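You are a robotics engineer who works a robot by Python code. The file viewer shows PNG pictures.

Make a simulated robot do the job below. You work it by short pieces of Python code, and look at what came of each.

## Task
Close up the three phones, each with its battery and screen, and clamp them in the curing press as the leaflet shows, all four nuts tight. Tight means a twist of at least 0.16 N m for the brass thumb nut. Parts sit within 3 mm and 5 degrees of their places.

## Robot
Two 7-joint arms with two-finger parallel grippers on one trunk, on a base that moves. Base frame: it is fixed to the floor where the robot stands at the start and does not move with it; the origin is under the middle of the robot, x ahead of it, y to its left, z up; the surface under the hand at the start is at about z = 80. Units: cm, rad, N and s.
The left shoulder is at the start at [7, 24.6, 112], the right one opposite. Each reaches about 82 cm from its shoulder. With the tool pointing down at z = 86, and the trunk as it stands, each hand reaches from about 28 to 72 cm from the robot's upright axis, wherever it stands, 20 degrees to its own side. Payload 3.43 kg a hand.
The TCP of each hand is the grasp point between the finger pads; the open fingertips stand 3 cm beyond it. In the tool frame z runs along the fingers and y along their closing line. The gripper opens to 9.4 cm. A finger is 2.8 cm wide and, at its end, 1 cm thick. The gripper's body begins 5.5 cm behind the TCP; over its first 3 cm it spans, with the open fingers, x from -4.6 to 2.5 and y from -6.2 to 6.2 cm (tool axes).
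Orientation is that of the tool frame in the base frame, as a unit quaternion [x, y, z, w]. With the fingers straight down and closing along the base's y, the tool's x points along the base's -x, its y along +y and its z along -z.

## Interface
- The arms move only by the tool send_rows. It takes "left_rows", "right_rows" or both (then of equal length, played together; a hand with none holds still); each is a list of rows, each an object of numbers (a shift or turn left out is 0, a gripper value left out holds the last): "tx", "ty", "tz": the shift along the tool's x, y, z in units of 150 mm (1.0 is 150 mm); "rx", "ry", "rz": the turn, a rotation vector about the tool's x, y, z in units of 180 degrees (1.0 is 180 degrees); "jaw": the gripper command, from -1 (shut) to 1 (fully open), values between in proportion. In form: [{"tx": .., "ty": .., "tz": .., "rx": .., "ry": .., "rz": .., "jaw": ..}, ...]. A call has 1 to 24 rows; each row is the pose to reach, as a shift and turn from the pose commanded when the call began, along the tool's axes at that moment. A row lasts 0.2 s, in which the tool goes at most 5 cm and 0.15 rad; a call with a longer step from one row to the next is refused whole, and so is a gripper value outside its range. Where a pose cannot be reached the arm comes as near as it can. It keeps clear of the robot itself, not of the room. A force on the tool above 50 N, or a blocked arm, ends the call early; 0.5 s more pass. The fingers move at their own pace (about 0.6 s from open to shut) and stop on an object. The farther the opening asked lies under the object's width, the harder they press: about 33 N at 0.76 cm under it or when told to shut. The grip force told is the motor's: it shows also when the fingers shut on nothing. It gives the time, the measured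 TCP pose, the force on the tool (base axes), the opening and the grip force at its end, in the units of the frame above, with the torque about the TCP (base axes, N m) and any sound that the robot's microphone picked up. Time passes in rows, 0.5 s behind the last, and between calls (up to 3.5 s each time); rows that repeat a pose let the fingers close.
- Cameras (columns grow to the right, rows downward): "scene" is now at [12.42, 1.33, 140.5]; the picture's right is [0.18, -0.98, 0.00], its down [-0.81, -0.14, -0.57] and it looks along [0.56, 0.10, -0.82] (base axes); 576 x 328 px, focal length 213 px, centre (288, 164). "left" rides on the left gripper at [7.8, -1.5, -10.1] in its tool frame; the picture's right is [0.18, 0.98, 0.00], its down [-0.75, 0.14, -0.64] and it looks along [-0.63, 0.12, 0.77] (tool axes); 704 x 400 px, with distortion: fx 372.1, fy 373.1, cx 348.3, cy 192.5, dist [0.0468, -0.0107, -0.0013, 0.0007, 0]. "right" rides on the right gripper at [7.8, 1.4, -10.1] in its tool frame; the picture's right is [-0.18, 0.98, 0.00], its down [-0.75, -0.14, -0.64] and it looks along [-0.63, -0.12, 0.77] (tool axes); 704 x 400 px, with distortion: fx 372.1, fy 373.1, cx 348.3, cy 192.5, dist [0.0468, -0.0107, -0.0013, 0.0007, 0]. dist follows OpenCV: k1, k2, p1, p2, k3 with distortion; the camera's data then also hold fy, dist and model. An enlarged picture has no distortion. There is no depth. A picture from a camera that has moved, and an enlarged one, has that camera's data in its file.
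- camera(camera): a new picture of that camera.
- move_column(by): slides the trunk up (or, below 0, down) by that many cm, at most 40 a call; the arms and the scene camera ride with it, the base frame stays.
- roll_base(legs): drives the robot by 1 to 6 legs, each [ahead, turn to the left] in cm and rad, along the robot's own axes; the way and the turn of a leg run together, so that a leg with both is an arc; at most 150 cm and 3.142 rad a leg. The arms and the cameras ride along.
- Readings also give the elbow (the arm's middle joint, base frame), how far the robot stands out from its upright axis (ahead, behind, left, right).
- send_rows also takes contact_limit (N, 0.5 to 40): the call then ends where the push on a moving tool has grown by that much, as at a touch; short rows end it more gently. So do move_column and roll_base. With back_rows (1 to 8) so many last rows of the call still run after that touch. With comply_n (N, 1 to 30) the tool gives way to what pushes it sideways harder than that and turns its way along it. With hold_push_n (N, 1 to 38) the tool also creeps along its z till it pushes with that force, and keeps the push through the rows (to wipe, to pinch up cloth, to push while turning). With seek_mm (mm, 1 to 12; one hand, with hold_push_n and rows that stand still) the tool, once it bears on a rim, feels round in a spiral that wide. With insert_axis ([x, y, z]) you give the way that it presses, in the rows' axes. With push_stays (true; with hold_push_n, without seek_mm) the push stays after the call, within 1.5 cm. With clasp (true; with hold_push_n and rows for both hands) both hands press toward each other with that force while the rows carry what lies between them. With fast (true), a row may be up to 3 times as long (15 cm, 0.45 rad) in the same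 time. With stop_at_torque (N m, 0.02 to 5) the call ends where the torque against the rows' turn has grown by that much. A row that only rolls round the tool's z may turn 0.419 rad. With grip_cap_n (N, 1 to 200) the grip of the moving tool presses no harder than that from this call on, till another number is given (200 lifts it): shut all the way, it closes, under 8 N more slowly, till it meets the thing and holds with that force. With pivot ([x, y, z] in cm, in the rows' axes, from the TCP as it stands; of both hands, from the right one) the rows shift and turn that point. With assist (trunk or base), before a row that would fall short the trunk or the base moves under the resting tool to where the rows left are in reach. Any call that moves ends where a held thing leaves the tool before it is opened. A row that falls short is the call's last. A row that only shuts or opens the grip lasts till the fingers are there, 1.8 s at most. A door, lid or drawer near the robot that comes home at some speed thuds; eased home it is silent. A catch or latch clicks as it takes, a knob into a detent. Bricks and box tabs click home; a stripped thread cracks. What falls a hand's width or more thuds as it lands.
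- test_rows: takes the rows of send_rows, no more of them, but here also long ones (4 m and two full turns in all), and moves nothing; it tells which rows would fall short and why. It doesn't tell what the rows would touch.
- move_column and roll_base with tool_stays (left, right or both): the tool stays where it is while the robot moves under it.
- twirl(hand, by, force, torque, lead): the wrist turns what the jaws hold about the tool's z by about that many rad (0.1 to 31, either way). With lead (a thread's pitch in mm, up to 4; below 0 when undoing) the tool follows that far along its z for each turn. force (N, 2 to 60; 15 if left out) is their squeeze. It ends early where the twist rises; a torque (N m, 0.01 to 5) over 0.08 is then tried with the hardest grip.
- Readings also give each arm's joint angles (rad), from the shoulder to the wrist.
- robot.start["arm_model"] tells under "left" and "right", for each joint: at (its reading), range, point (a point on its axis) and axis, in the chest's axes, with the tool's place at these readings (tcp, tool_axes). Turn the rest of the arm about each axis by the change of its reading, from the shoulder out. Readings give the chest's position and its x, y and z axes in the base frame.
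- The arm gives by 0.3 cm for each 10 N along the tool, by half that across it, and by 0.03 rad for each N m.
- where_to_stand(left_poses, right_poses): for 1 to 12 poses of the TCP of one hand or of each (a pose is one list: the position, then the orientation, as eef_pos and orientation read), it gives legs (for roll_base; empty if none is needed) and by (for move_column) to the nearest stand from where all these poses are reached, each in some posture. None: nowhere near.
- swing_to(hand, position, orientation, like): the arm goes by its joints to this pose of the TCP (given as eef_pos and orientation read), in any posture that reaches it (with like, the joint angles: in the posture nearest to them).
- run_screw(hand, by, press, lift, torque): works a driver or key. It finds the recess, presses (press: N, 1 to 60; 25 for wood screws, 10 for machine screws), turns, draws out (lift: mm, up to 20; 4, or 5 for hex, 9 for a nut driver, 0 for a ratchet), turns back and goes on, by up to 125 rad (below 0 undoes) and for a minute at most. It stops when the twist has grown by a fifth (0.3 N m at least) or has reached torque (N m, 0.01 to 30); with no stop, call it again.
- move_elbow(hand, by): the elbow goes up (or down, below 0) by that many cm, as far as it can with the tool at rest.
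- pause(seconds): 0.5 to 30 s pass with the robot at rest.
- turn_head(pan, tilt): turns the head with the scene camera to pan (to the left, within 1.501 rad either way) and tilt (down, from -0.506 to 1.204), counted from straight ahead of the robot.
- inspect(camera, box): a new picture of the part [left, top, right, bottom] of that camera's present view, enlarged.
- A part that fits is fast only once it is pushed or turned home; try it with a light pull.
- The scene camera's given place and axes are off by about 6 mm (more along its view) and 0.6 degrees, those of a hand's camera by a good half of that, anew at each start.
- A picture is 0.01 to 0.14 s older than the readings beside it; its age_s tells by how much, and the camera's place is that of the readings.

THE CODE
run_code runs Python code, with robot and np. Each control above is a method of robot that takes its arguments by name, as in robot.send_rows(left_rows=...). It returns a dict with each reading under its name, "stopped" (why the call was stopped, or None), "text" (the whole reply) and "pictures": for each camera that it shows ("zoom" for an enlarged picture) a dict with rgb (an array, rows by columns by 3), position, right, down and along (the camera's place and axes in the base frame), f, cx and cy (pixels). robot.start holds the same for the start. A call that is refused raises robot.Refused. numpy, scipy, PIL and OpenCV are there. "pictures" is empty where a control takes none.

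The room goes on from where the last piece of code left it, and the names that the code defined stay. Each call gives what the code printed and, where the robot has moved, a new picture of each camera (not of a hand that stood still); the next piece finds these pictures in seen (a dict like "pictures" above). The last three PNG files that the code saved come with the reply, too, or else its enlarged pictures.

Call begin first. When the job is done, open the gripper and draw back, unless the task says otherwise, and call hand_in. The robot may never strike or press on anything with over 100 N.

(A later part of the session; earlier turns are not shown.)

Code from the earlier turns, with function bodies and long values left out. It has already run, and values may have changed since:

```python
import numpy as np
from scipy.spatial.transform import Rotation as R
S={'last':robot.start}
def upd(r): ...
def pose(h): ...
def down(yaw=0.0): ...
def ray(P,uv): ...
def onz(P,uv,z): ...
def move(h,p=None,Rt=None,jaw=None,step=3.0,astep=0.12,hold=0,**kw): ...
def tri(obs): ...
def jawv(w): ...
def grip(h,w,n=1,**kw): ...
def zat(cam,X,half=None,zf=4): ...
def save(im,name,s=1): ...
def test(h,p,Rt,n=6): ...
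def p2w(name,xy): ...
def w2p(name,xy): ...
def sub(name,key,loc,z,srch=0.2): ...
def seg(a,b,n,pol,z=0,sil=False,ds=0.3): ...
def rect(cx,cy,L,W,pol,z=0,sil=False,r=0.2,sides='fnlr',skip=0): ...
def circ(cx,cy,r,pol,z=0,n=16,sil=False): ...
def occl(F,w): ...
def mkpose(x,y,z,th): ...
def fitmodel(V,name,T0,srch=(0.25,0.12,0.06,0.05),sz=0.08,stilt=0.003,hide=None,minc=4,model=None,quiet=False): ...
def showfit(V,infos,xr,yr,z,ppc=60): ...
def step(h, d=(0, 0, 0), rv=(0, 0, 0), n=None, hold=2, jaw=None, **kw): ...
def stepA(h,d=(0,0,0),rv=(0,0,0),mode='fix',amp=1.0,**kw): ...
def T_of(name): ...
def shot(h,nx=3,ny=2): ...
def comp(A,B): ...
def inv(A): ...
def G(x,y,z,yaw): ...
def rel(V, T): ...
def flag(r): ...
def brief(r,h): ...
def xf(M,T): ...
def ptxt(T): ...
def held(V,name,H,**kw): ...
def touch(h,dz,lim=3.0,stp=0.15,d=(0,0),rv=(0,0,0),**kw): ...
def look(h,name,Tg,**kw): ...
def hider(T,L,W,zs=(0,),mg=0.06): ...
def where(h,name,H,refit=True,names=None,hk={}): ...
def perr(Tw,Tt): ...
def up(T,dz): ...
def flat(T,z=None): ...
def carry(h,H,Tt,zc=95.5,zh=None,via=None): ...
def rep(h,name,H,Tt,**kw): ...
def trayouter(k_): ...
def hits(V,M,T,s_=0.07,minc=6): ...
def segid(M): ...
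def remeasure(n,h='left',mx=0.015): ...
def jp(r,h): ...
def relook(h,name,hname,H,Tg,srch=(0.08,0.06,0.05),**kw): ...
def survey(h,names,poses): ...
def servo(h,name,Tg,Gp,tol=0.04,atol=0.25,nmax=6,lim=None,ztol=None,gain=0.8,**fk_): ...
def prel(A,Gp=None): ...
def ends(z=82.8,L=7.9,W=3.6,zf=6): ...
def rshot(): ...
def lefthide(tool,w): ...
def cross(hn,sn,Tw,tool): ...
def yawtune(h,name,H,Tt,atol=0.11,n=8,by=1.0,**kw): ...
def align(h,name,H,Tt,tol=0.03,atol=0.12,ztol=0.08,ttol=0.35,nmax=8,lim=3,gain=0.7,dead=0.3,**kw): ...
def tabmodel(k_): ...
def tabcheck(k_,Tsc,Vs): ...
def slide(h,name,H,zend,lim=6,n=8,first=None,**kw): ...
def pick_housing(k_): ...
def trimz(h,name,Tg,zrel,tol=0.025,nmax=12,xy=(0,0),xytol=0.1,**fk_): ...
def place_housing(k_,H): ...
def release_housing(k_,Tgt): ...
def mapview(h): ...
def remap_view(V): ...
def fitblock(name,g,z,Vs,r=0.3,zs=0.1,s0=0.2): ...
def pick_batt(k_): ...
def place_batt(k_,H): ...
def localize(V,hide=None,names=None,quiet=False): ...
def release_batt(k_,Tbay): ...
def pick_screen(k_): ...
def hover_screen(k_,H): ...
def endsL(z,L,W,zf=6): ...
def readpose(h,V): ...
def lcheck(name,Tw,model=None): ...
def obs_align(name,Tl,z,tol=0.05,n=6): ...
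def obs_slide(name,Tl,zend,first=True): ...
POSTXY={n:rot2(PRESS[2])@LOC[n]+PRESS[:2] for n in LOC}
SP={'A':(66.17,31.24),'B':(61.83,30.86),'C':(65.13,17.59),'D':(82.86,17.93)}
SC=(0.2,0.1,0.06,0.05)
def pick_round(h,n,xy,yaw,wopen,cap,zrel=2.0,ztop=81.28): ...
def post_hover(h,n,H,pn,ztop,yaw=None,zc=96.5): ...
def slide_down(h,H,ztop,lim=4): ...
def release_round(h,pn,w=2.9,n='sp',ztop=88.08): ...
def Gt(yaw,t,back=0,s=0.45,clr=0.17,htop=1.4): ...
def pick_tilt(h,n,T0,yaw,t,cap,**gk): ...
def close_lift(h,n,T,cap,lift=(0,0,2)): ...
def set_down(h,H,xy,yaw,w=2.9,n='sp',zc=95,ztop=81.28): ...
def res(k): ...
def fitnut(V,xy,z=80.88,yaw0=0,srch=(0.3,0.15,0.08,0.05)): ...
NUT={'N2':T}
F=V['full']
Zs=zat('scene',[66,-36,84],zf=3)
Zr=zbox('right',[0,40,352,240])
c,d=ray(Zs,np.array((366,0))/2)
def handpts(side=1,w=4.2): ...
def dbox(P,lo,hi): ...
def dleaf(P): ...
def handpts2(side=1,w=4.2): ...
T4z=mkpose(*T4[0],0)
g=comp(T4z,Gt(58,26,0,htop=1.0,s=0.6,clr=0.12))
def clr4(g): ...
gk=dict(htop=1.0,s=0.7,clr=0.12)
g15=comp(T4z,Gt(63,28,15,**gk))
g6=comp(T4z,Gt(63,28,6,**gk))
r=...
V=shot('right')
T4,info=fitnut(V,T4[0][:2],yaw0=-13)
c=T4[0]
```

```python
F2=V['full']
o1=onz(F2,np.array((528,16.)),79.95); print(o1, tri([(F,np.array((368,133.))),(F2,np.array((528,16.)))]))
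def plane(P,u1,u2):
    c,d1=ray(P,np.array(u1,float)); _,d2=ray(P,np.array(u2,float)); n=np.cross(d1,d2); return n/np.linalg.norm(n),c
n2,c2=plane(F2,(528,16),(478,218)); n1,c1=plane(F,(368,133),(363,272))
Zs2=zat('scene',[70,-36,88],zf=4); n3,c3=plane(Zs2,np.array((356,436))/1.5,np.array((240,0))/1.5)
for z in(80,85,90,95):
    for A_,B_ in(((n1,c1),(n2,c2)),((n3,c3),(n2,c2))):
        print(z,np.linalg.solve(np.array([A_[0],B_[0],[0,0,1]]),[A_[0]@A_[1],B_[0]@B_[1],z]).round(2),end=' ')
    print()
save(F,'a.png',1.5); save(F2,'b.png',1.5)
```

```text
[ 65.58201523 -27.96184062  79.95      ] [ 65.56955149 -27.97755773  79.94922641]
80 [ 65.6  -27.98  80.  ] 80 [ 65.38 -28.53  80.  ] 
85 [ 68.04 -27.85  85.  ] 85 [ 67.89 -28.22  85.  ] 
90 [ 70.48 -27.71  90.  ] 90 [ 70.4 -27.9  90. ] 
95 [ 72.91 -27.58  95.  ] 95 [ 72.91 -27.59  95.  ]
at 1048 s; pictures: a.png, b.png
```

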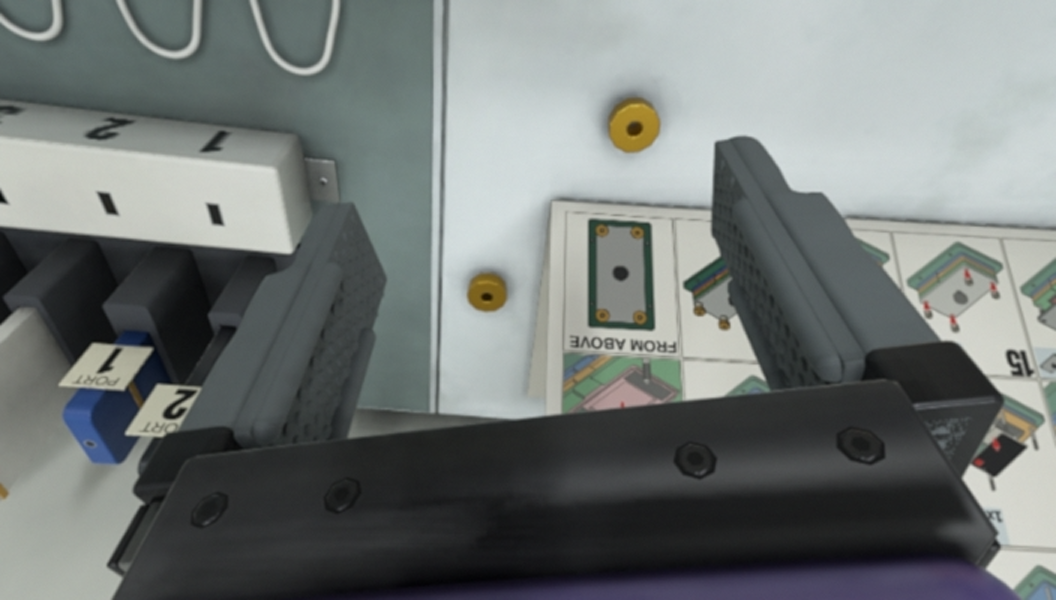

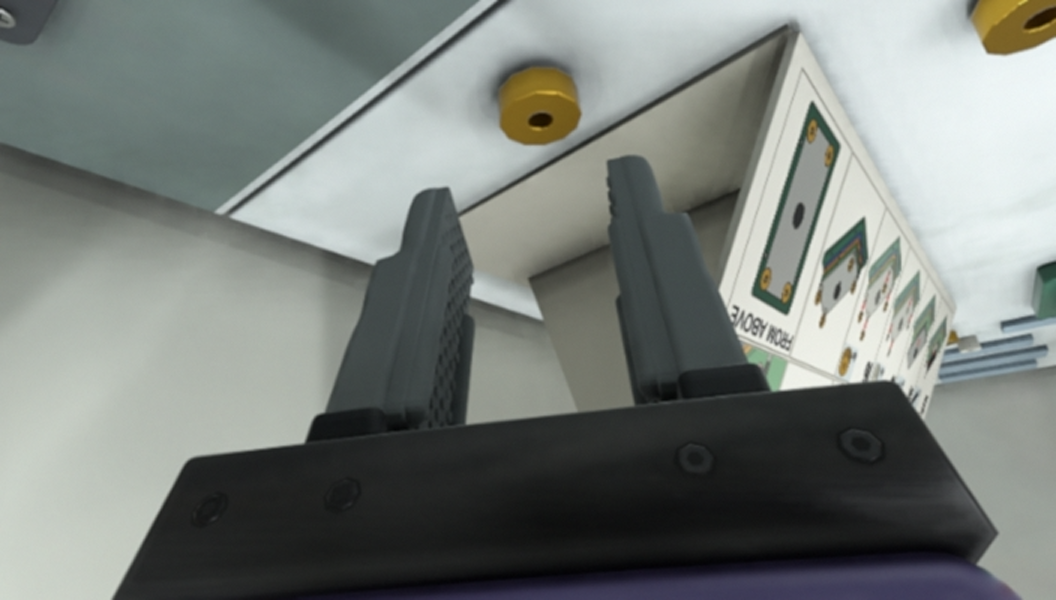

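```python
T4z=mkpose(T4[0][0],T4[0][1],80.88,0)
for b in(0,2,4): print(b,clr4(comp(T4z,Gt(68,28,b,**gk))))
g=comp(T4z,Gt(68,28,2.5,**gk)); r=move('right',g[0],g[1],step=0.8,hold=2,contact_limit=3); brief(r,'right')
V=shot('right'); T4,info=fitnut(V,T4[0][:2],yaw0=-13)
c=T4[0]; save(showfit(V,[info],(c[0]-3,c[0]+3),(c[1]-3,c[1]+3),c[2],100),'a.png')
save(zat('scene',[70,-34,86],zf=5),'b.png',1.5)
```

```text
0 leaf 1.2 chg 1.6 rack 1.2
2 leaf 2.0 chg 3.4 rack 1.2
4 leaf 2.4 chg 5.2 rack 1.2
right p [72.63, -32.49, 85.84] F [0.2, 0.0, 0.0] M [-0.01, 0.0, -0.01] w 4.02 gf 0.0
nut [ 73.483 -30.614  80.909] yaw -13.7 score 24.1 / 60
at 1050 s; pictures: scene, right, a.png, b.png
```

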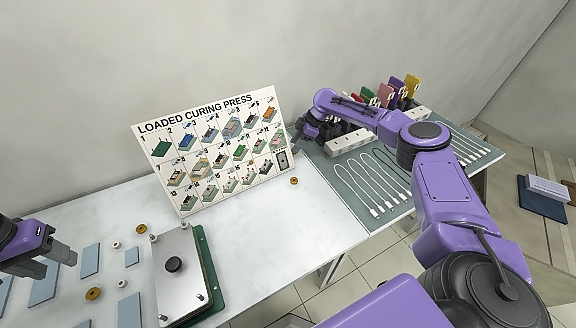

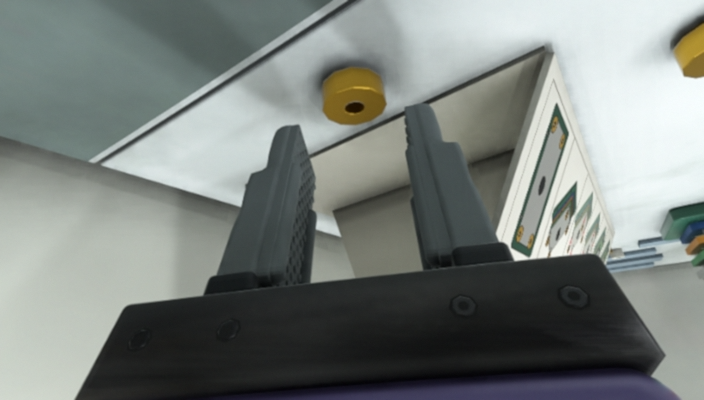

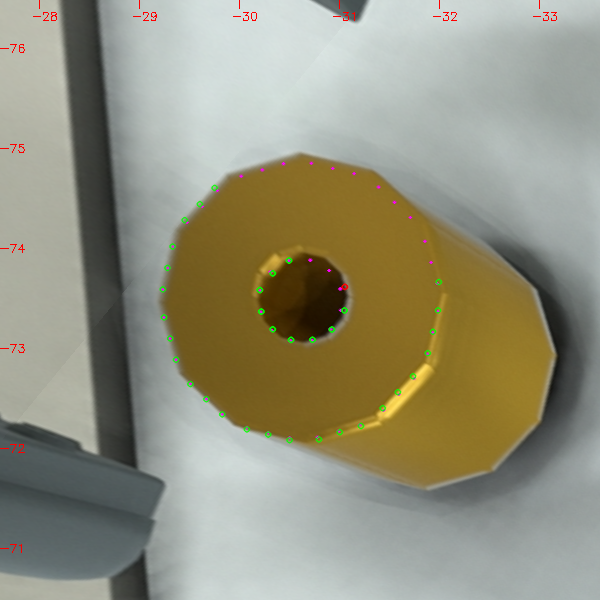

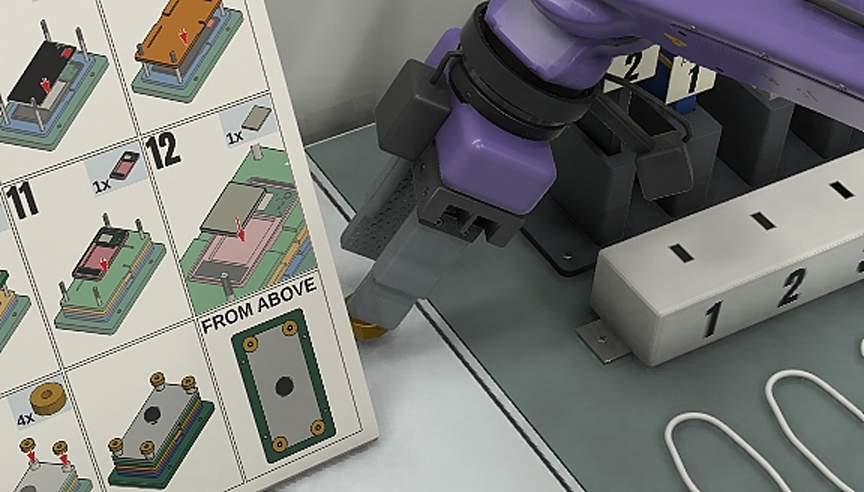

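```python
T4z=mkpose(T4[0][0],T4[0][1]-0.05,80.88,0)
g=comp(T4z,Gt(68,28,0,**gk)); r=move('right',g[0],g[1],step=0.4,hold=2,contact_limit=3); brief(r,'right'); print(g[0])
V=shot('right'); T4,info=fitnut(V,T4[0][:2],yaw0=-13); print(prel(rel(V,mkpose(*T4[0],0))), Gt(68,28,0,**gk)[0])
save(zat('right',T4[0],zf=3),'a.png')
save(zat('scene',[70,-34,86],zf=5),'b.png',1.5)
```

```text
right p [73.28, -31.43, 83.35] F [-0.3, -1.6, 1.5] M [-0.01, 0.05, 0.04] w 4.02 gf 0.2
[ 73.20318225 -31.35519121  83.37673877]
nut [ 73.521 -30.297  80.91 ] yaw -12.6 score 20.0 / 60
pos [-0.189 -0.827 2.406] rot [16.34 -24.66 66.45] [-0.27944618 -0.69165358  2.49673877]
at 1052 s; pictures: scene, right, a.png, b.png
```

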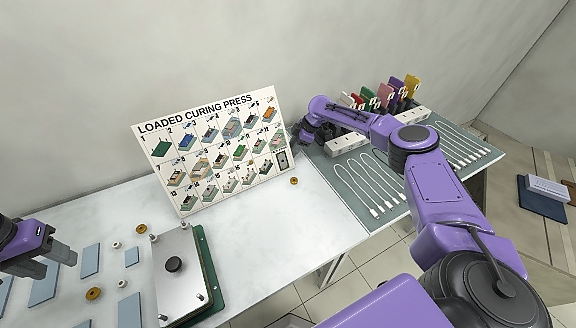

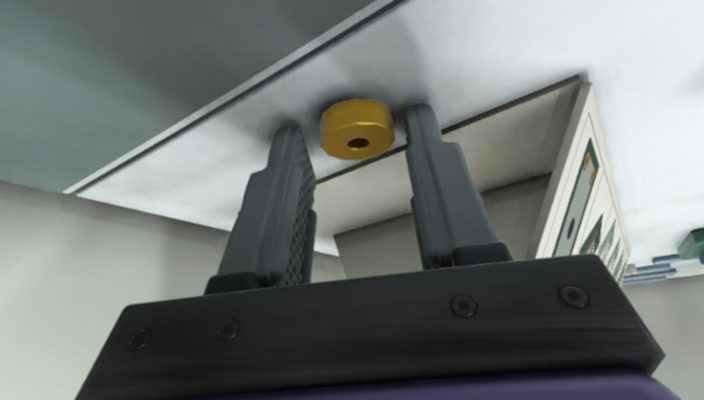

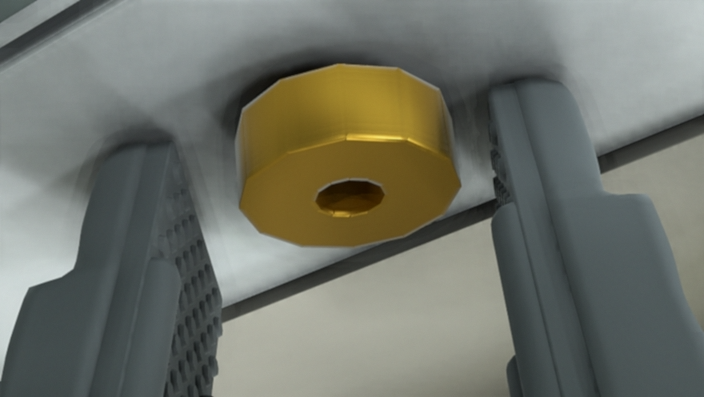

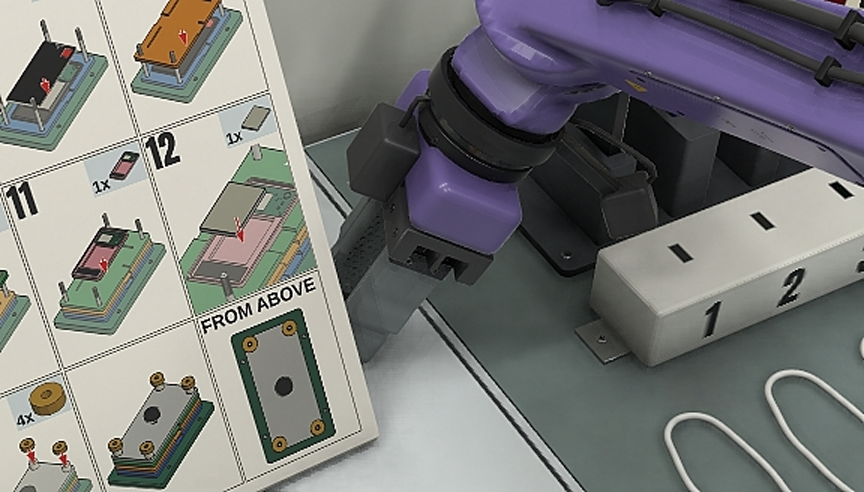

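```python
r=grip('right',0,2,grip_cap_n=15); r=grip('right',0,3); brief(r,'right')
p_grip=pose('right')
r=step('right',(-0.3,-0.7,2.2),n=6,hold=2,contact_limit=4); brief(r,'right')
V=shot('right')
save(zat('right',pose('right')[0]+pose('right')[1].apply([0,0,2.5]),zf=3),'a.png')
```

```text
right p [73.31, -31.39, 83.36] F [0.5, 0.1, 1.1] M [-0.02, 0.01, 0.0] w 2.56 gf 12.8
right p [73.07, -32.06, 85.49] F [-1.2, -0.2, 0.0] M [0.02, -0.02, 0.0] w 2.56 gf 12.8
at 1056 s; pictures: scene, right, a.png
```

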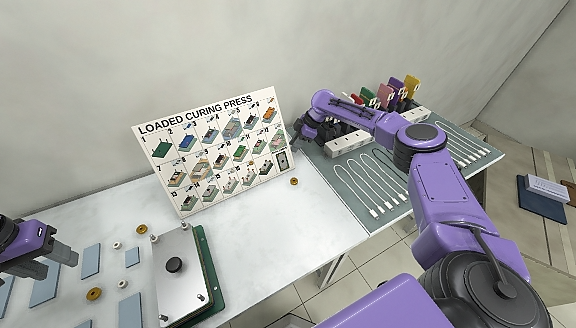

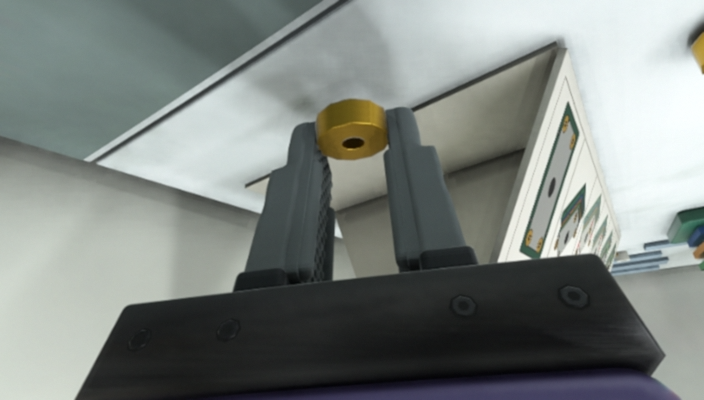

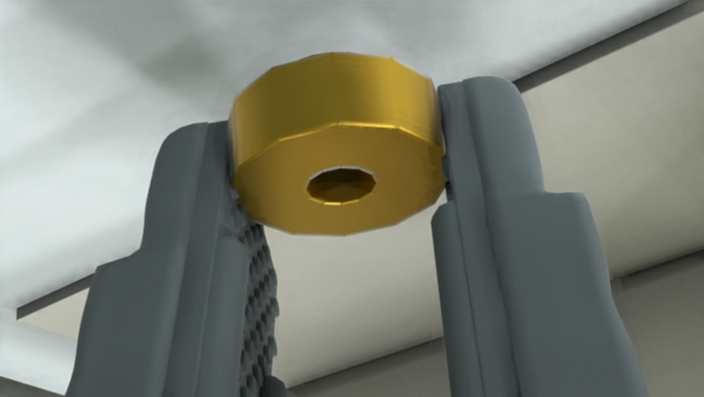

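```python
H4=comp(inv(p_grip),mkpose(73.5,-30.55,80.88,0))
r=move('right',[71.5,-34.5,90],step=1.0,contact_limit=3)
if not r['stopped']:
    r=move('right',[66,-35,96],step=1.5,contact_limit=3); r=move('right',[56,-28,96],step=2.5)
    r=upd(robot.turn_head(pan=0.0,tilt=0.98))
    r=set_down('right',H4,(50,-6),0,zc=94,ztop=80.88)
```

```text
q [1.819, 0.911, 1.285, 2.201, -1.257, -1.084, 0.391] elbow [33.58, -45.36, 115.85] out [50.1, 27.2, 39.3, 52.7]
[50.11931817 -6.19068632 81.7797155 ]
STOPPED: stopped in row 15 (right hand): the force on the tool changed by as much as was asked; the commanded pose now 
right p [49.93, -6.87, 83.36] F [-0.5, 0.6, 0.0] M [0.0, 0.01, 0.04] w 2.56 gf 12.9
[50.11931817 -6.03068632 80.8797155 ]
at 1075 s; pictures: scene, right
```

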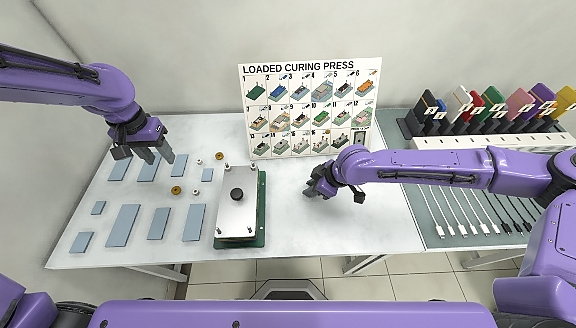

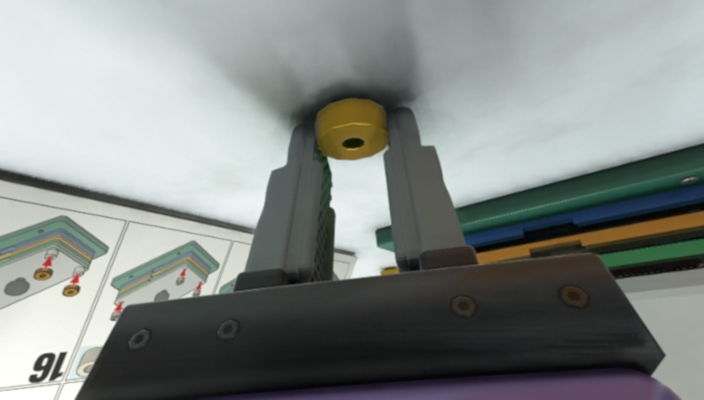

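```python
r=grip('right',4.0,3); r=step('right',(0,-0.3,3),n=5,hold=1,contact_limit=4)
V=shot('right'); NUT['N4'],info=fitnut(V,(50.1,-6.05))
r=move('right',[50,-10,94],step=2.5); r=move('right',[55,-22,94],down(11),astep=0.1); r=upd(robot.move_elbow(hand='right',by=12)); jp(r,'right')
def pick_nut(h,xy,yaw0,cap=15,zrel=2.27,wopen=4.0):
    p,Rt=pose(h)
    r=move(h,[xy[0],xy[1],max(p[2],94)],down(yaw0),jaw=jawv(wopen)); r=move(h,[xy[0],xy[1],86.9],hold=1,step=2,contact_limit=4); jp(r,h)
    V=shot(h); T,info=fitnut(V,xy,yaw0=yaw0,srch=(0.45,0.25,0.12,0.06))
    V,T,info=servo(h,'nut',mkpose(T[0][0],T[0][1],80.88,T[1].as_euler('ZYX',degrees=True)[0]),G(0,0,3.9,0),tol=0.1,atol=1.2,lim=3,srch=SC,sz=0.03,stilt=0.001)
    yw=T[1].as_euler('ZYX',degrees=True)[0]
    V,T,info=trimz(h,'nut',mkpose(T[0][0],T[0][1],80.88,yw),zrel,tol=0.06,xytol=0.05,srch=SC,sz=0.03,stilt=0.001)
    brief(S['last'],h)
    r=grip(h,0,2,grip_cap_n=cap); r=grip(h,0,3); brief(r,h)
    V=shot(h); T,info=fitmodel(V,'nut',mkpose(T[0][0],T[0][1],80.88,yw),srch=SC,sz=0.03,stilt=0.001); H=inv(rel(V,T)); print(prel(inv(H)))
    r=step(h,(0,0,2),n=5,hold=2); brief(r,h)
    V=shot(h); T,H,info=held(V,'nut',H,srch=(0.1,0.05),sz=0.02,stilt=0.001); print(prel(inv(H)))
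    c=T[0]; save(showfit(V,[info],(c[0]-3,c[0]+3),(c[1]-3,c[1]+3),c[2],100),'a.png'); return H
H3=pick_nut('right',(59.9,-24.5),11)
```

```text
nut [50.256 -6.277 80.9  ] yaw -1.0 score 19.5 / 60
  q [2.552, 0.428, 0.363, 1.899, -0.445, -1.052, 0.688] elbow [31.28, -35.21, 132.02] out [54.2, 27.2, 39.3, 43.0]
  q [2.295, 0.401, 0.335, 1.681, -0.492, -0.949, 0.553] elbow [36.13, -34.84, 127.3] out [58.8, 27.2, 39.3, 42.2]
nut [ 59.976 -24.624  80.903] yaw 11.5 score 20.9 / 60
  err [ 0.191 -0.155 -2.05 ] [0.07 0.12 0.57] inl 32 / 60
  err [ 0.037  0.092 -0.063] [0.1  0.13 0.51] inl 33 / 60
   [-0.055 -0.087  3.964]   [ 0.011 -0.006  2.096]   [-0.122 -0.     2.37 ]   [ 0.06  -0.031  2.237]   [-0.05   0.103  2.29 ]   [-0.009  0.009  2.321]
right p [60.1, -24.66, 83.13] F [0.5, -0.3, 0.5] M [0.0, 0.02, -0.01] w 4.04 gf 0.1
right p [60.04, -24.74, 83.23] F [-0.5, 0.2, 0.0] M [-0.01, -0.04, 0.0] w 2.61 gf 12.7
nut c [ 59.922 -24.771  80.88 ] ypr [10.62 -0.   -0.  ] n 44 / 45 inl 30 med 0.013 sd [0.021 0.006 0.027] 1.53
pos [0.098 0.027 2.201] rot [0.04 0.52 0.81]
right p [60.16, -24.7, 85.13] F [-0.2, 0.4, 0.2] M [-0.01, 0.03, 0.01] w 2.61 gf 12.7
pos [0.086 0.028 2.201] rot [0.04 0.52 0.94]
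at 1098 s; pictures: scene, right, a.png
```

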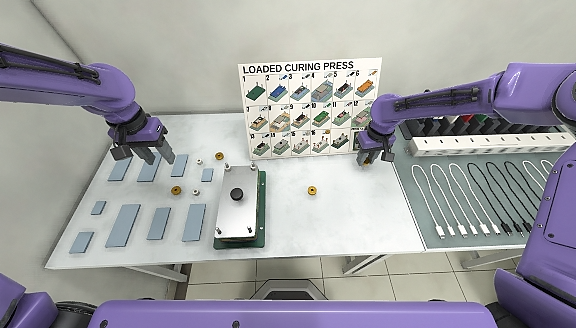

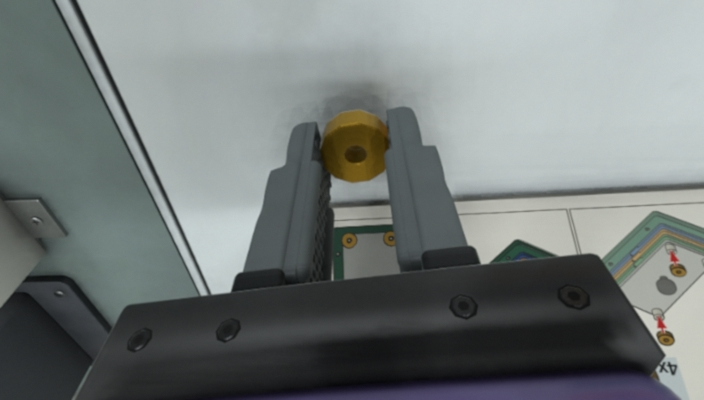

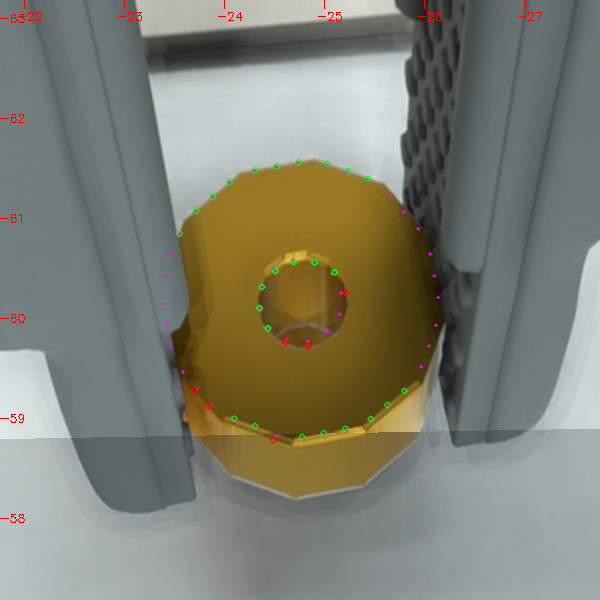

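```python
r=move('right',[58,-24,93],step=2.5)
r=set_down('right',H3,(44,-6),3,zc=93,ztop=80.88)
r=grip('right',4.0,3); r=step('right',(0,0,3.5),n=5,hold=1,contact_limit=4)
V=shot('right'); NUT['N3'],info=fitnut(V,(44,-6),yaw0=3)
r=move('right',[45,-8,98],step=2.5); r=move('right',[48,-22,100],down(20),step=2.5)
H=pick_round('left','sp',SP['D'],3,2.9,12)
```

```text
q [2.66, 0.051, 0.628, 2.135, -0.274, -0.819, 1.091] elbow [29.69, -24.23, 135.98] out [50.2, 27.2, 39.3, 31.7]
[44.12138312 -6.01270296 82.09842915]
STOPPED: stopped in row 15 (right hand): the force on the tool changed by as much as was asked; the commanded pose now 
right p [44.12, -5.89, 83.26] F [-0.7, -0.7, 0.1] M [-0.03, 0.0, -0.01] w 2.61 gf 12.6
[44.05138312 -5.92270296 81.05842915]
nut [43.792 -5.845 80.993] yaw 2.9 score 29.6 / 60
  q [2.339, 0.19, -0.01, 1.595, 0.047, -0.866, 0.265] elbow [36.37, 30.19, 128.88] out [59.2, 27.2, 36.2, 46.6]
  err [-0.286 -0.005 -2.096] [ 0.14 -0.09  0.16] inl 58 / 60
  err [ 0.078  0.026 -0.136] [-0.44 -0.14 -0.34] inl 51 / 60
  err [ 0.079 -0.05   0.066] [0.04 0.4  0.21] inl 49 / 60
   [-0.078  0.055  3.734]   [0.007 0.014 2.167]   [0.004 0.013 1.986]
left p [60.85, 30.83, 83.28] F [0.8, 0.7, 0.3] M [0.0, 0.03, -0.07] w 1.73 gf 9.9
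sp c [60.775 30.954 81.297] ypr [ 3. -0.  0.] n 35 / 39 inl 31 med 0.008 sd [0.026 0.012 0.043] 2.86
pos [0.007 0.004 2.011] rot [-0.18 -0.27 -0.18]
left p [60.76, 30.99, 85.28] F [0.5, -0.1, 0.5] M [-0.04, -0.02, -0.01] w 1.73 gf 9.4
pos [0.013 0.005 2.006] rot [-0.18 -0.27 -0.17]
at 1129 s; pictures: scene, right, left, a.png
```

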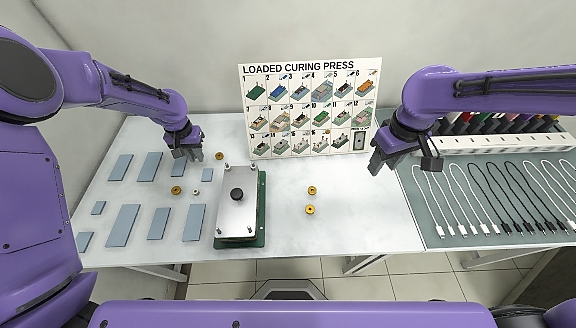

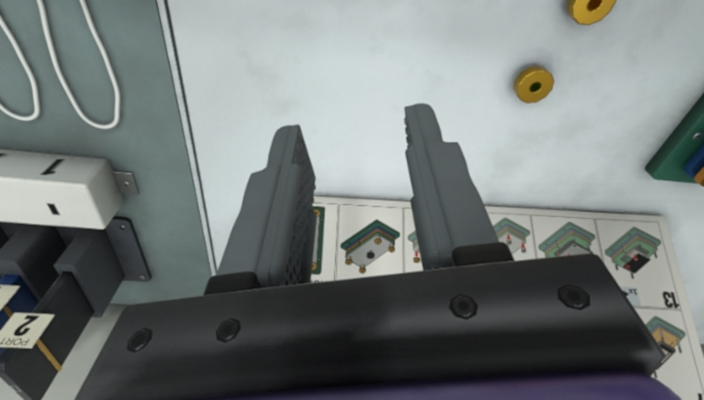

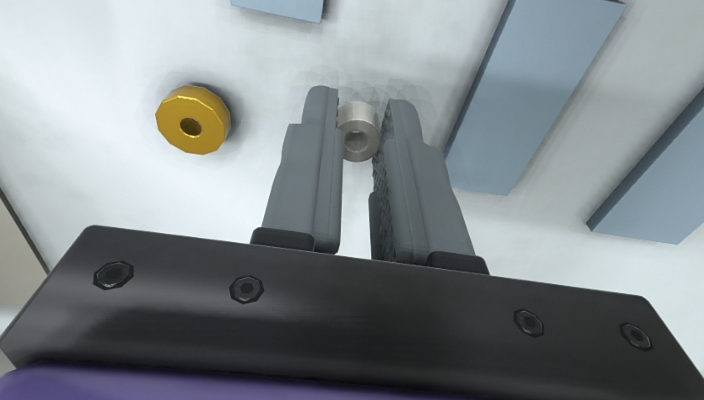

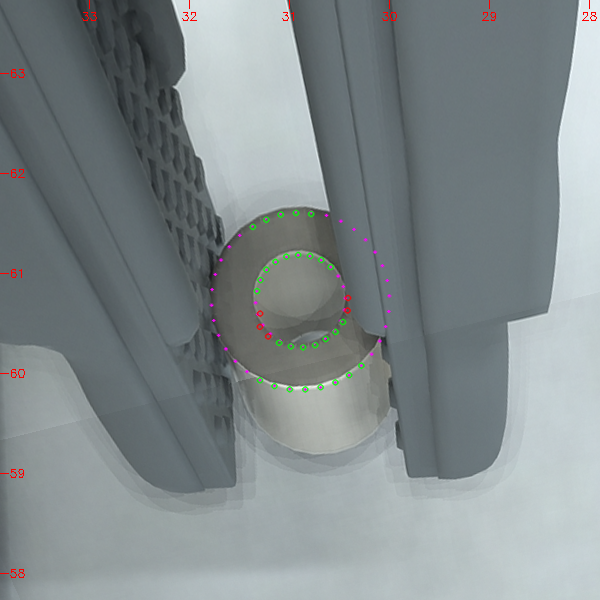

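```python
r=move('left',[60.8,31,97],step=2.5)
r=upd(robot.roll_base(legs=[[-7,0]])); flag(r); print(r['text'][:1500])
r=upd(robot.turn_head(pan=0.25,tilt=0.98))
tg=comp(mkpose(*POSTXY['NR'],91.55,3),inv(H)); test('left',tg[0],tg[1],10)
```

```text
time_s: 1132.3
left_eef_pos: [53.67, 30.9, 97.1]
left_orientation: [-0.026, 1.0, 0.0, 0.004]
left_wrist_force: [-0.7, 0.0, 0.1]
left_moment: [0.02, 0.0, 0.0]
left_gripper_width: 1.73
left_gripper_force: 9.8
left_joint angles: [2.552, 0.18, -0.021, 1.611, 0.126, -1.091, 0.326]
left_elbow: [24.85, 29.89, 133.09]
right_eef_pos: [40.48, -22.0, 99.95]
right_orientation: [-0.173, 0.985, 0.0, 0.0]
right_wrist_force: [0.5, 0.1, 1.8]
right_moment: [0.01, -0.03, -0.02]
right_gripper_width: 4.02
right_gripper_force: 0.0
right_joint angles: [2.857, 0.56, 0.346, 2.164, -0.415, -1.192, 0.663]
right_elbow: [16.76, -39.08, 134.59]
trunk travel left (down, up): [-69.4, 14.6]
robot x, y, heading: [-0.05, -0.17, 0.006]
stands out: [58.8, 27.2, 36.3, 46.6]
chest position: [-0.41, -0.06, 111.39]
chest axes: [[1.0, 0.0025, 0.0026], [-0.0025, 1.0, 0.0], [-0.0026, 0.0, 1.0]]
head pan, tilt: [-0.002, 0.979]
every row is in reach
at 1133 s; pictures: scene, right, left
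```

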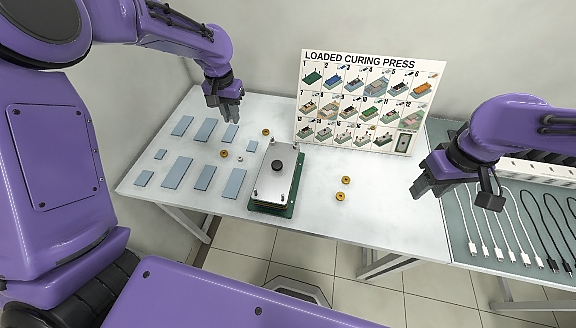

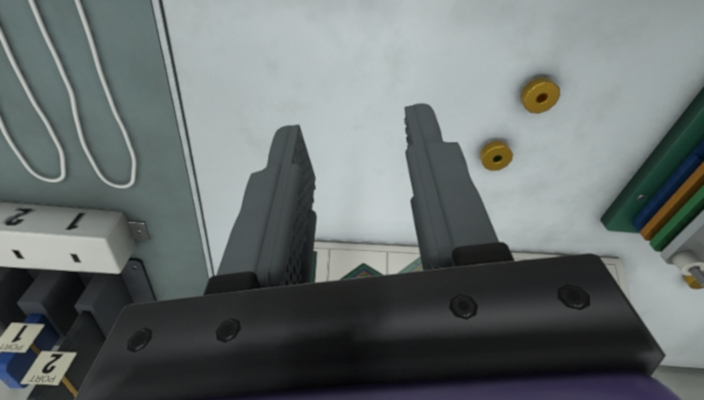

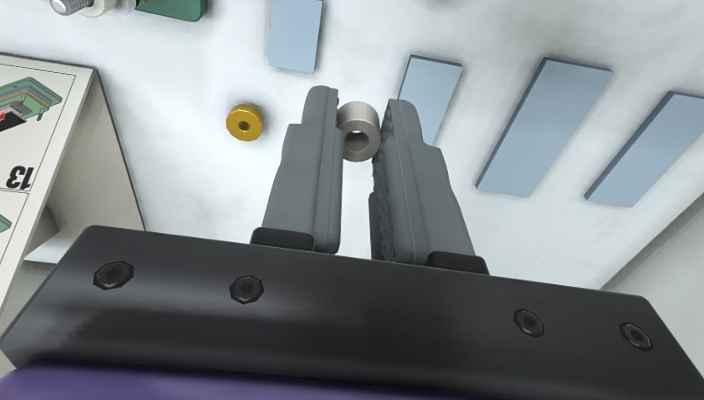

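```python
V,Tw,Tt=post_hover('left','sp',H,'NR',91.55); jp(S['last'],'left')
save(zat('left',[*POSTXY['NR'],90],zf=3),'a.png')
```

```text
[2.96, -0.058, 0.476, 2.258, 0.161, -0.801, 0.766] [14.51, 21.7, 139.3]
  vis [-0.012  0.164  2.852] [-0.24  0.   -0.07] read [-0.06  0.09  2.86] map (122, array([0.008, 0.003, 0.009]))
  vis [ 0.008 -0.051  0.075] [-0.31  0.23 -0.16] read [-0.02 -0.11  0.09] map (122, array([0.008, 0.003, 0.008]))
  vis [ 0.002 -0.051 -0.025] [-0.33  0.22 -0.16] read [ 0.03 -0.16 -0.06] map (119, array([0.009, 0.003, 0.008]))
  vis [-0.006  0.038  0.077] [-0.37  0.19 -0.15] read [-0.08 -0.01  0.15] map (120, array([0.009, 0.003, 0.008]))
  q [2.889, -0.096, 0.468, 2.265, 0.134, -0.698, 0.735] elbow [16.54, 20.55, 138.41] out [46.8, 27.2, 30.9, 46.6]
at 1140 s; pictures: scene, left, a.png
```

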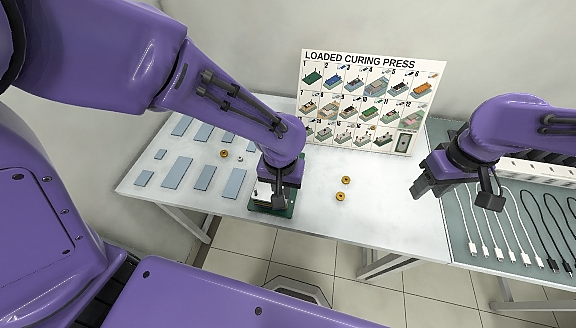

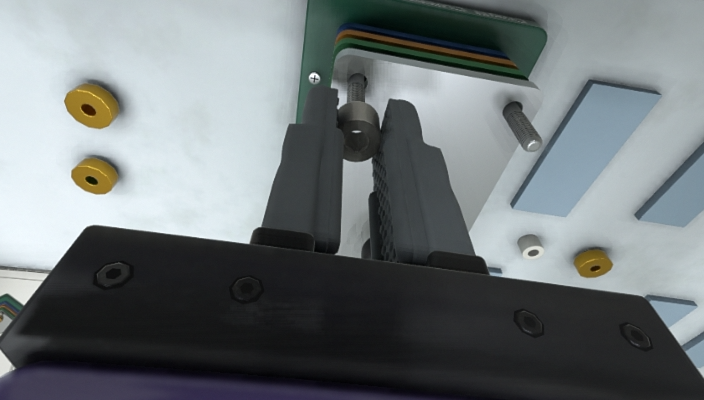

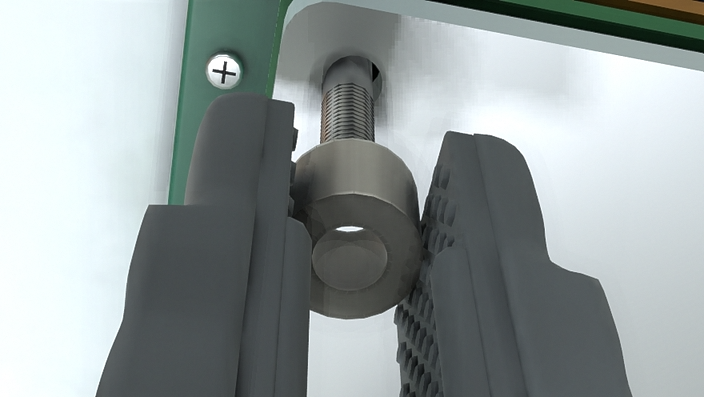

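```python
slide_down('left',H,88.05)
save(zat('left',[*POSTXY['NR'],88],zf=3),'a.png')
```

```text
left p [35.33, 9.93, 92.43] F [-0.4, 1.3, -0.4] M [0.0, -0.01, -0.02] w 1.73 gf 9.5
left p [35.5, 9.93, 91.19] F [-1.2, -0.5, 0.8] M [-0.01, 0.03, 0.01] w 1.73 gf 9.8
left p [35.37, 9.79, 90.08] F [-0.4, 0.7, 0.1] M [-0.01, 0.03, 0.0] w 1.73 gf 10.1
top [35.35216576  9.77408701 88.07392871]
at 1147 s; pictures: scene, left, a.png
```

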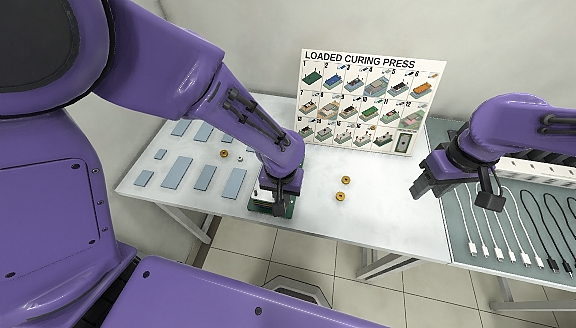

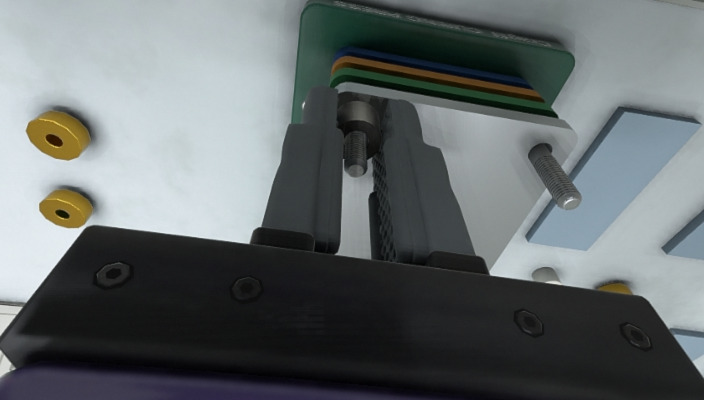

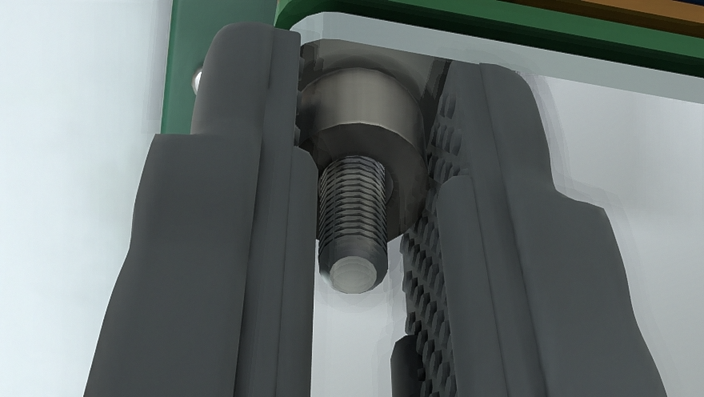

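```python
T=release_round('left','NR'); print(T[0])
r=move('left',[35.4,10,97]); 
H=pick_round('left','sp',SP['C'],3,2.9,12)
V,Tw,Tt=post_hover('left','sp',H,'NL',91.55); jp(S['last'],'left')
save(zat('left',[*POSTXY['NL'],90],zf=3),'b.png')
```

```text
left p [35.37, 9.79, 90.07] F [0.1, 0.4, -0.5] M [0.01, -0.04, 0.02] w 2.92 gf 0.2
left p [35.4, 9.97, 94.68] F [0.3, -0.4, -0.1] M [-0.02, -0.02, 0.01] w 2.92 gf 0.1
sp c [35.372  9.91  88.071] ypr [ 3. -0. -0.] n 48 / 60 inl 34 med 0.013 sd [0.03  0.01  0.073] 2.86
[35.3718588   9.91010318 88.07063512]
  q [2.47, 0.227, 0.023, 1.845, -0.143, -0.737, 0.386] elbow [26.6, 30.89, 131.83] out [54.3, 27.2, 36.8, 46.6]
  err [ 0.131 -0.096 -2.31 ] [-0.33  0.46  0.13] inl 58 / 60
  err [ 0.045  0.101 -0.141] [0.23 0.01 0.13] inl 52 / 60
  err [-0.045  0.014 -0.043] [-0.35 -0.19 -0.35] inl 51 / 60
   [ 0.044 -0.017  3.841]   [ 0.032 -0.08   1.838]   [ 7.700e-02 -2.000e-03  2.002e+00]   [ 3.900e-02 -1.000e-03  1.995e+00]
left p [49.19, 29.01, 83.33] F [0.0, -0.1, -0.1] M [0.0, 0.01, 0.05] w 1.71 gf 9.3
sp c [49.184 29.104 81.268] ypr [ 3.  0. -0.] n 36 / 39 inl 26 med 0.018 sd [0.025 0.014 0.043] 2.86
pos [0.079 -0.001 1.966] rot [0.28 0.07 0.27]
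left p [49.16, 29.04, 85.37] F [0.3, -0.4, -1.2] M [0.0, -0.01, 0.04] w 1.71 gf 9.6
pos [0.080 0.000 1.968] rot [0.29 0.07 0.27]
[2.962, 0.234, 0.314, 2.361, -0.202, -0.843, 0.876] [14.25, 30.57, 138.74]
  vis [0.093 0.258 2.969] [-0.21 -0.   -0.07] read [0.02 0.26 2.99] map (161, array([0.011, 0.003, 0.009]))
  vis [ 0.022  0.013 -0.088] [-0.28  0.05 -0.04] read [-0.02  0.01 -0.06] map (132, array([0.012, 0.003, 0.008]))
  q [2.875, 0.183, 0.309, 2.37, -0.257, -0.714, 0.862] elbow [17.28, 29.06, 138.28] out [46.8, 27.2, 35.2, 46.6]
at 1173 s; pictures: scene, left, a.png, b.png
```

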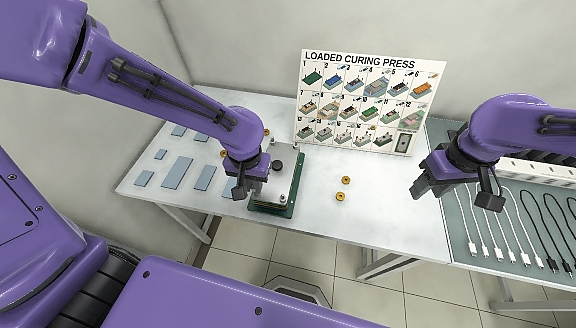

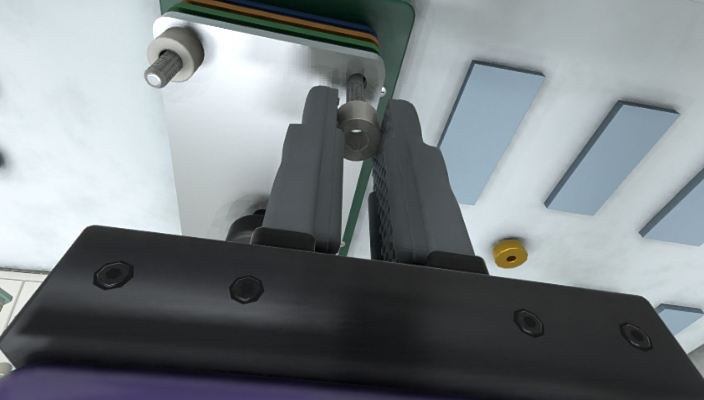

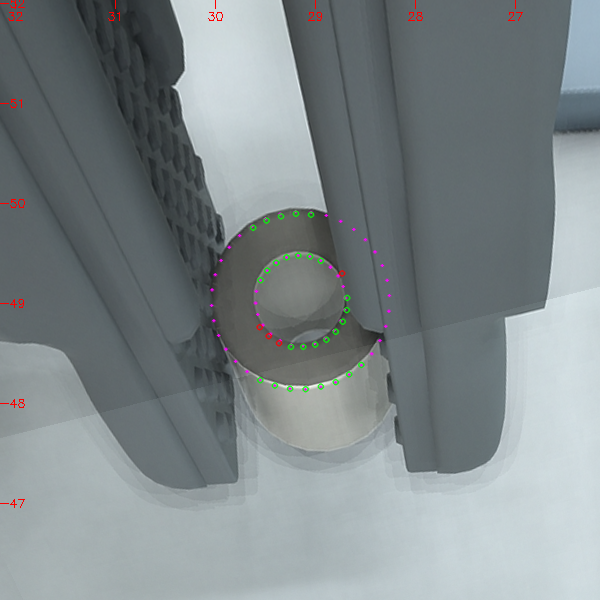

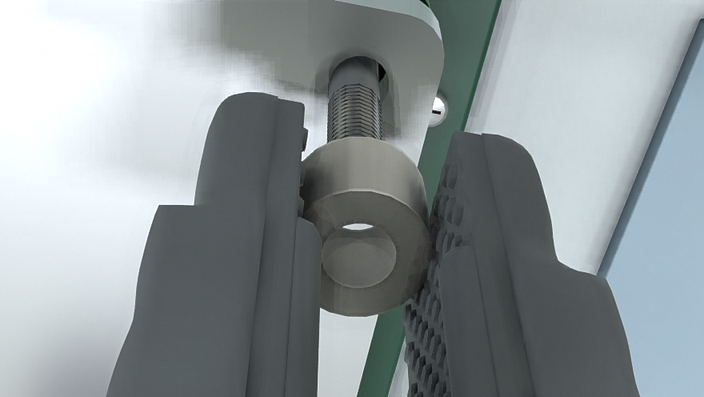

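```python
slide_down('left',H,88.05)
save(zat('left',[*POSTXY['NL'],88],zf=3),'b.png')
if comp(pose('left'),H)[0][2]<88.3:
    T=release_round('left','NL'); print(T[0])
```

```text
left p [35.15, 17.38, 92.29] F [-0.5, -0.4, -0.5] M [-0.03, 0.0, 0.02] w 1.71 gf 10.0
left p [35.2, 17.36, 90.96] F [-1.6, 0.1, -0.5] M [0.03, 0.0, 0.0] w 1.71 gf 10.4
left p [35.15, 17.53, 90.08] F [0.2, -1.2, -0.1] M [-0.03, -0.03, -0.03] w 1.71 gf 10.2
top [35.06871034 17.51609795 88.11250407]
left p [35.16, 17.53, 90.07] F [0.2, -0.1, 1.2] M [-0.01, 0.03, 0.03] w 2.89 gf 0.1
left p [35.06, 17.58, 94.7] F [-0.1, -0.1, -0.3] M [-0.03, 0.02, -0.01] w 2.89 gf 0.0
sp c [35.05  17.466 88.108] ypr [ 3. -0. -0.] n 47 / 60 inl 34 med 0.01 sd [0.033 0.01  0.084] 2.86
[35.04993921 17.46571385 88.1084865 ]
at 1183 s; pictures: scene, left, b.png, a.png
```

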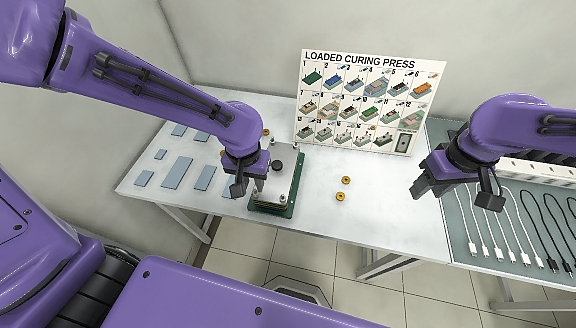

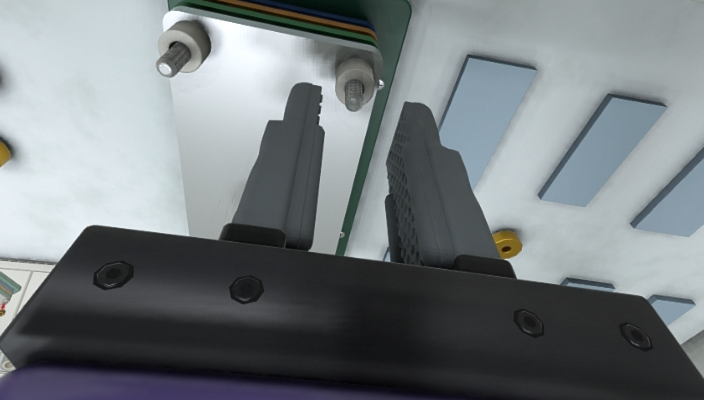

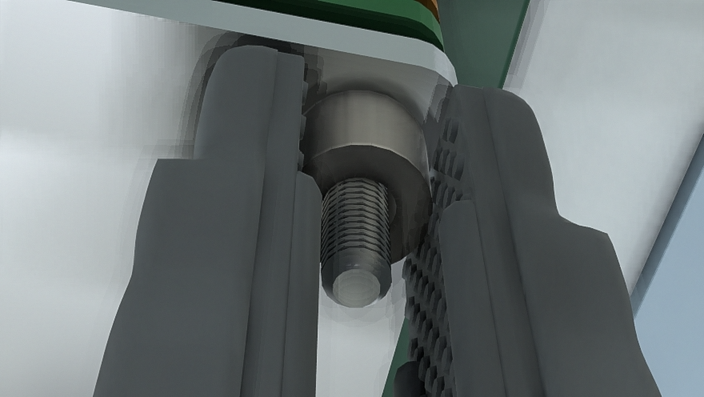

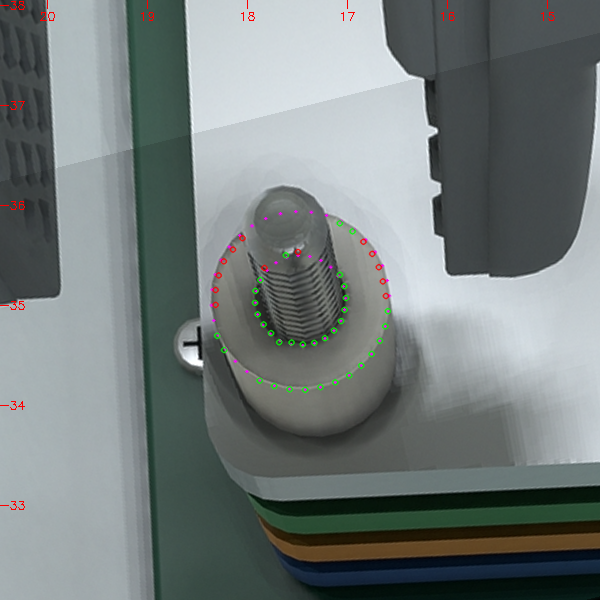

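```python
r=move('left',[35.1,17.6,97])
H=pick_nut('left',(63.1,24.5),3)
p,_=pose('left'); r=move('left',[p[0],p[1],96.5],step=2.5)
V,Tw,Tt=post_hover('left','nut',H,'FL',91.15); jp(S['last'],'left')
save(zat('left',[*POSTXY['FL'],90],zf=3),'b.png')
```

```text
q [2.026, 0.202, 0.325, 1.087, -0.124, -1.192, 0.595] elbow [33.43, 29.56, 121.52] out [69.0, 27.2, 36.0, 46.6]
nut [63.177 24.483 80.902] yaw 4.4 score 22.7 / 60
  err [ 0.207 -0.008 -2.09 ] [ 0.08 -0.12  1.57] inl 33 / 60
  err [ 0.107 -0.013 -0.1  ] [-0.16 -0.02 -0.39] inl 30 / 60
  err [-0.059  0.024  0.039] [-0.28 -0.02 -0.07] inl 37 / 60
   [ 0.058 -0.031  3.862]   [-0.015  0.052  2.159]   [-0.088 -0.04   2.486]   [-0.049  0.083  2.277]   [ 0.008 -0.061  2.333]   [-0.022 -0.069  2.264]   [-0.031 -0.082  2.276]   [-0.     0.043  2.19 ]   [0.106 0.12  2.28 ]   [ 0.05  -0.069  2.236]   [0.083 0.057 2.242]   [-0.052  0.01   2.317]
left p [63.24, 24.45, 83.3] F [1.4, -0.4, 0.4] M [0.01, -0.01, -0.02] w 3.99 gf 0.0
left p [63.21, 24.44, 83.3] F [1.0, 0.0, -0.5] M [0.0, 0.0, 0.0] w 2.63 gf 13.2
nut c [63.365 24.717 80.879] ypr [ 4.95  0.   -0.  ] n 35 / 45 inl 31 med 0.011 sd [0.017 0.008 0.026] 1.52
pos [-0.104 -0.046 2.317] rot [0.26 -0.03 -0.71]
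left p [63.23, 24.41, 85.15] F [0.2, 0.8, -0.6] M [0.01, -0.03, 0.01] w 2.54 gf 13.1
pos [-0.126 -0.036 2.317] rot [0.26 -0.03 -0.78]
STOPPED: stopped in row 5 (left hand): the held thing left the tool; the commanded pose is now the measured one
[2.482, 0.18, 0.337, 1.625, -0.126, -1.127, 0.764] [26.56, 28.91, 132.75]
  vis [-0.059  0.12   3.077] [ 0.18 -0.12 -0.07] read [-0.05  0.11  3.12] map (56, array([0.014, 0.004, 0.017]))
  vis [ 0.004 -0.002 -0.128] [ 0.18 -0.15 -0.07] read [-0.    0.05 -0.16] map (55, array([0.014, 0.004, 0.013]))
  vis [ 0.023 -0.012  0.002] [ 0.19 -0.12 -0.1 ] read [-0.06 -0.07 -0.02] map (58, array([0.014, 0.004, 0.013]))
  q [2.416, 0.18, 0.339, 1.625, -0.183, -1.054, 0.766] elbow [27.85, 28.83, 131.38] out [59.8, 27.2, 35.3, 46.5]
at 1212 s; pictures: scene, left, a.png, b.png
```

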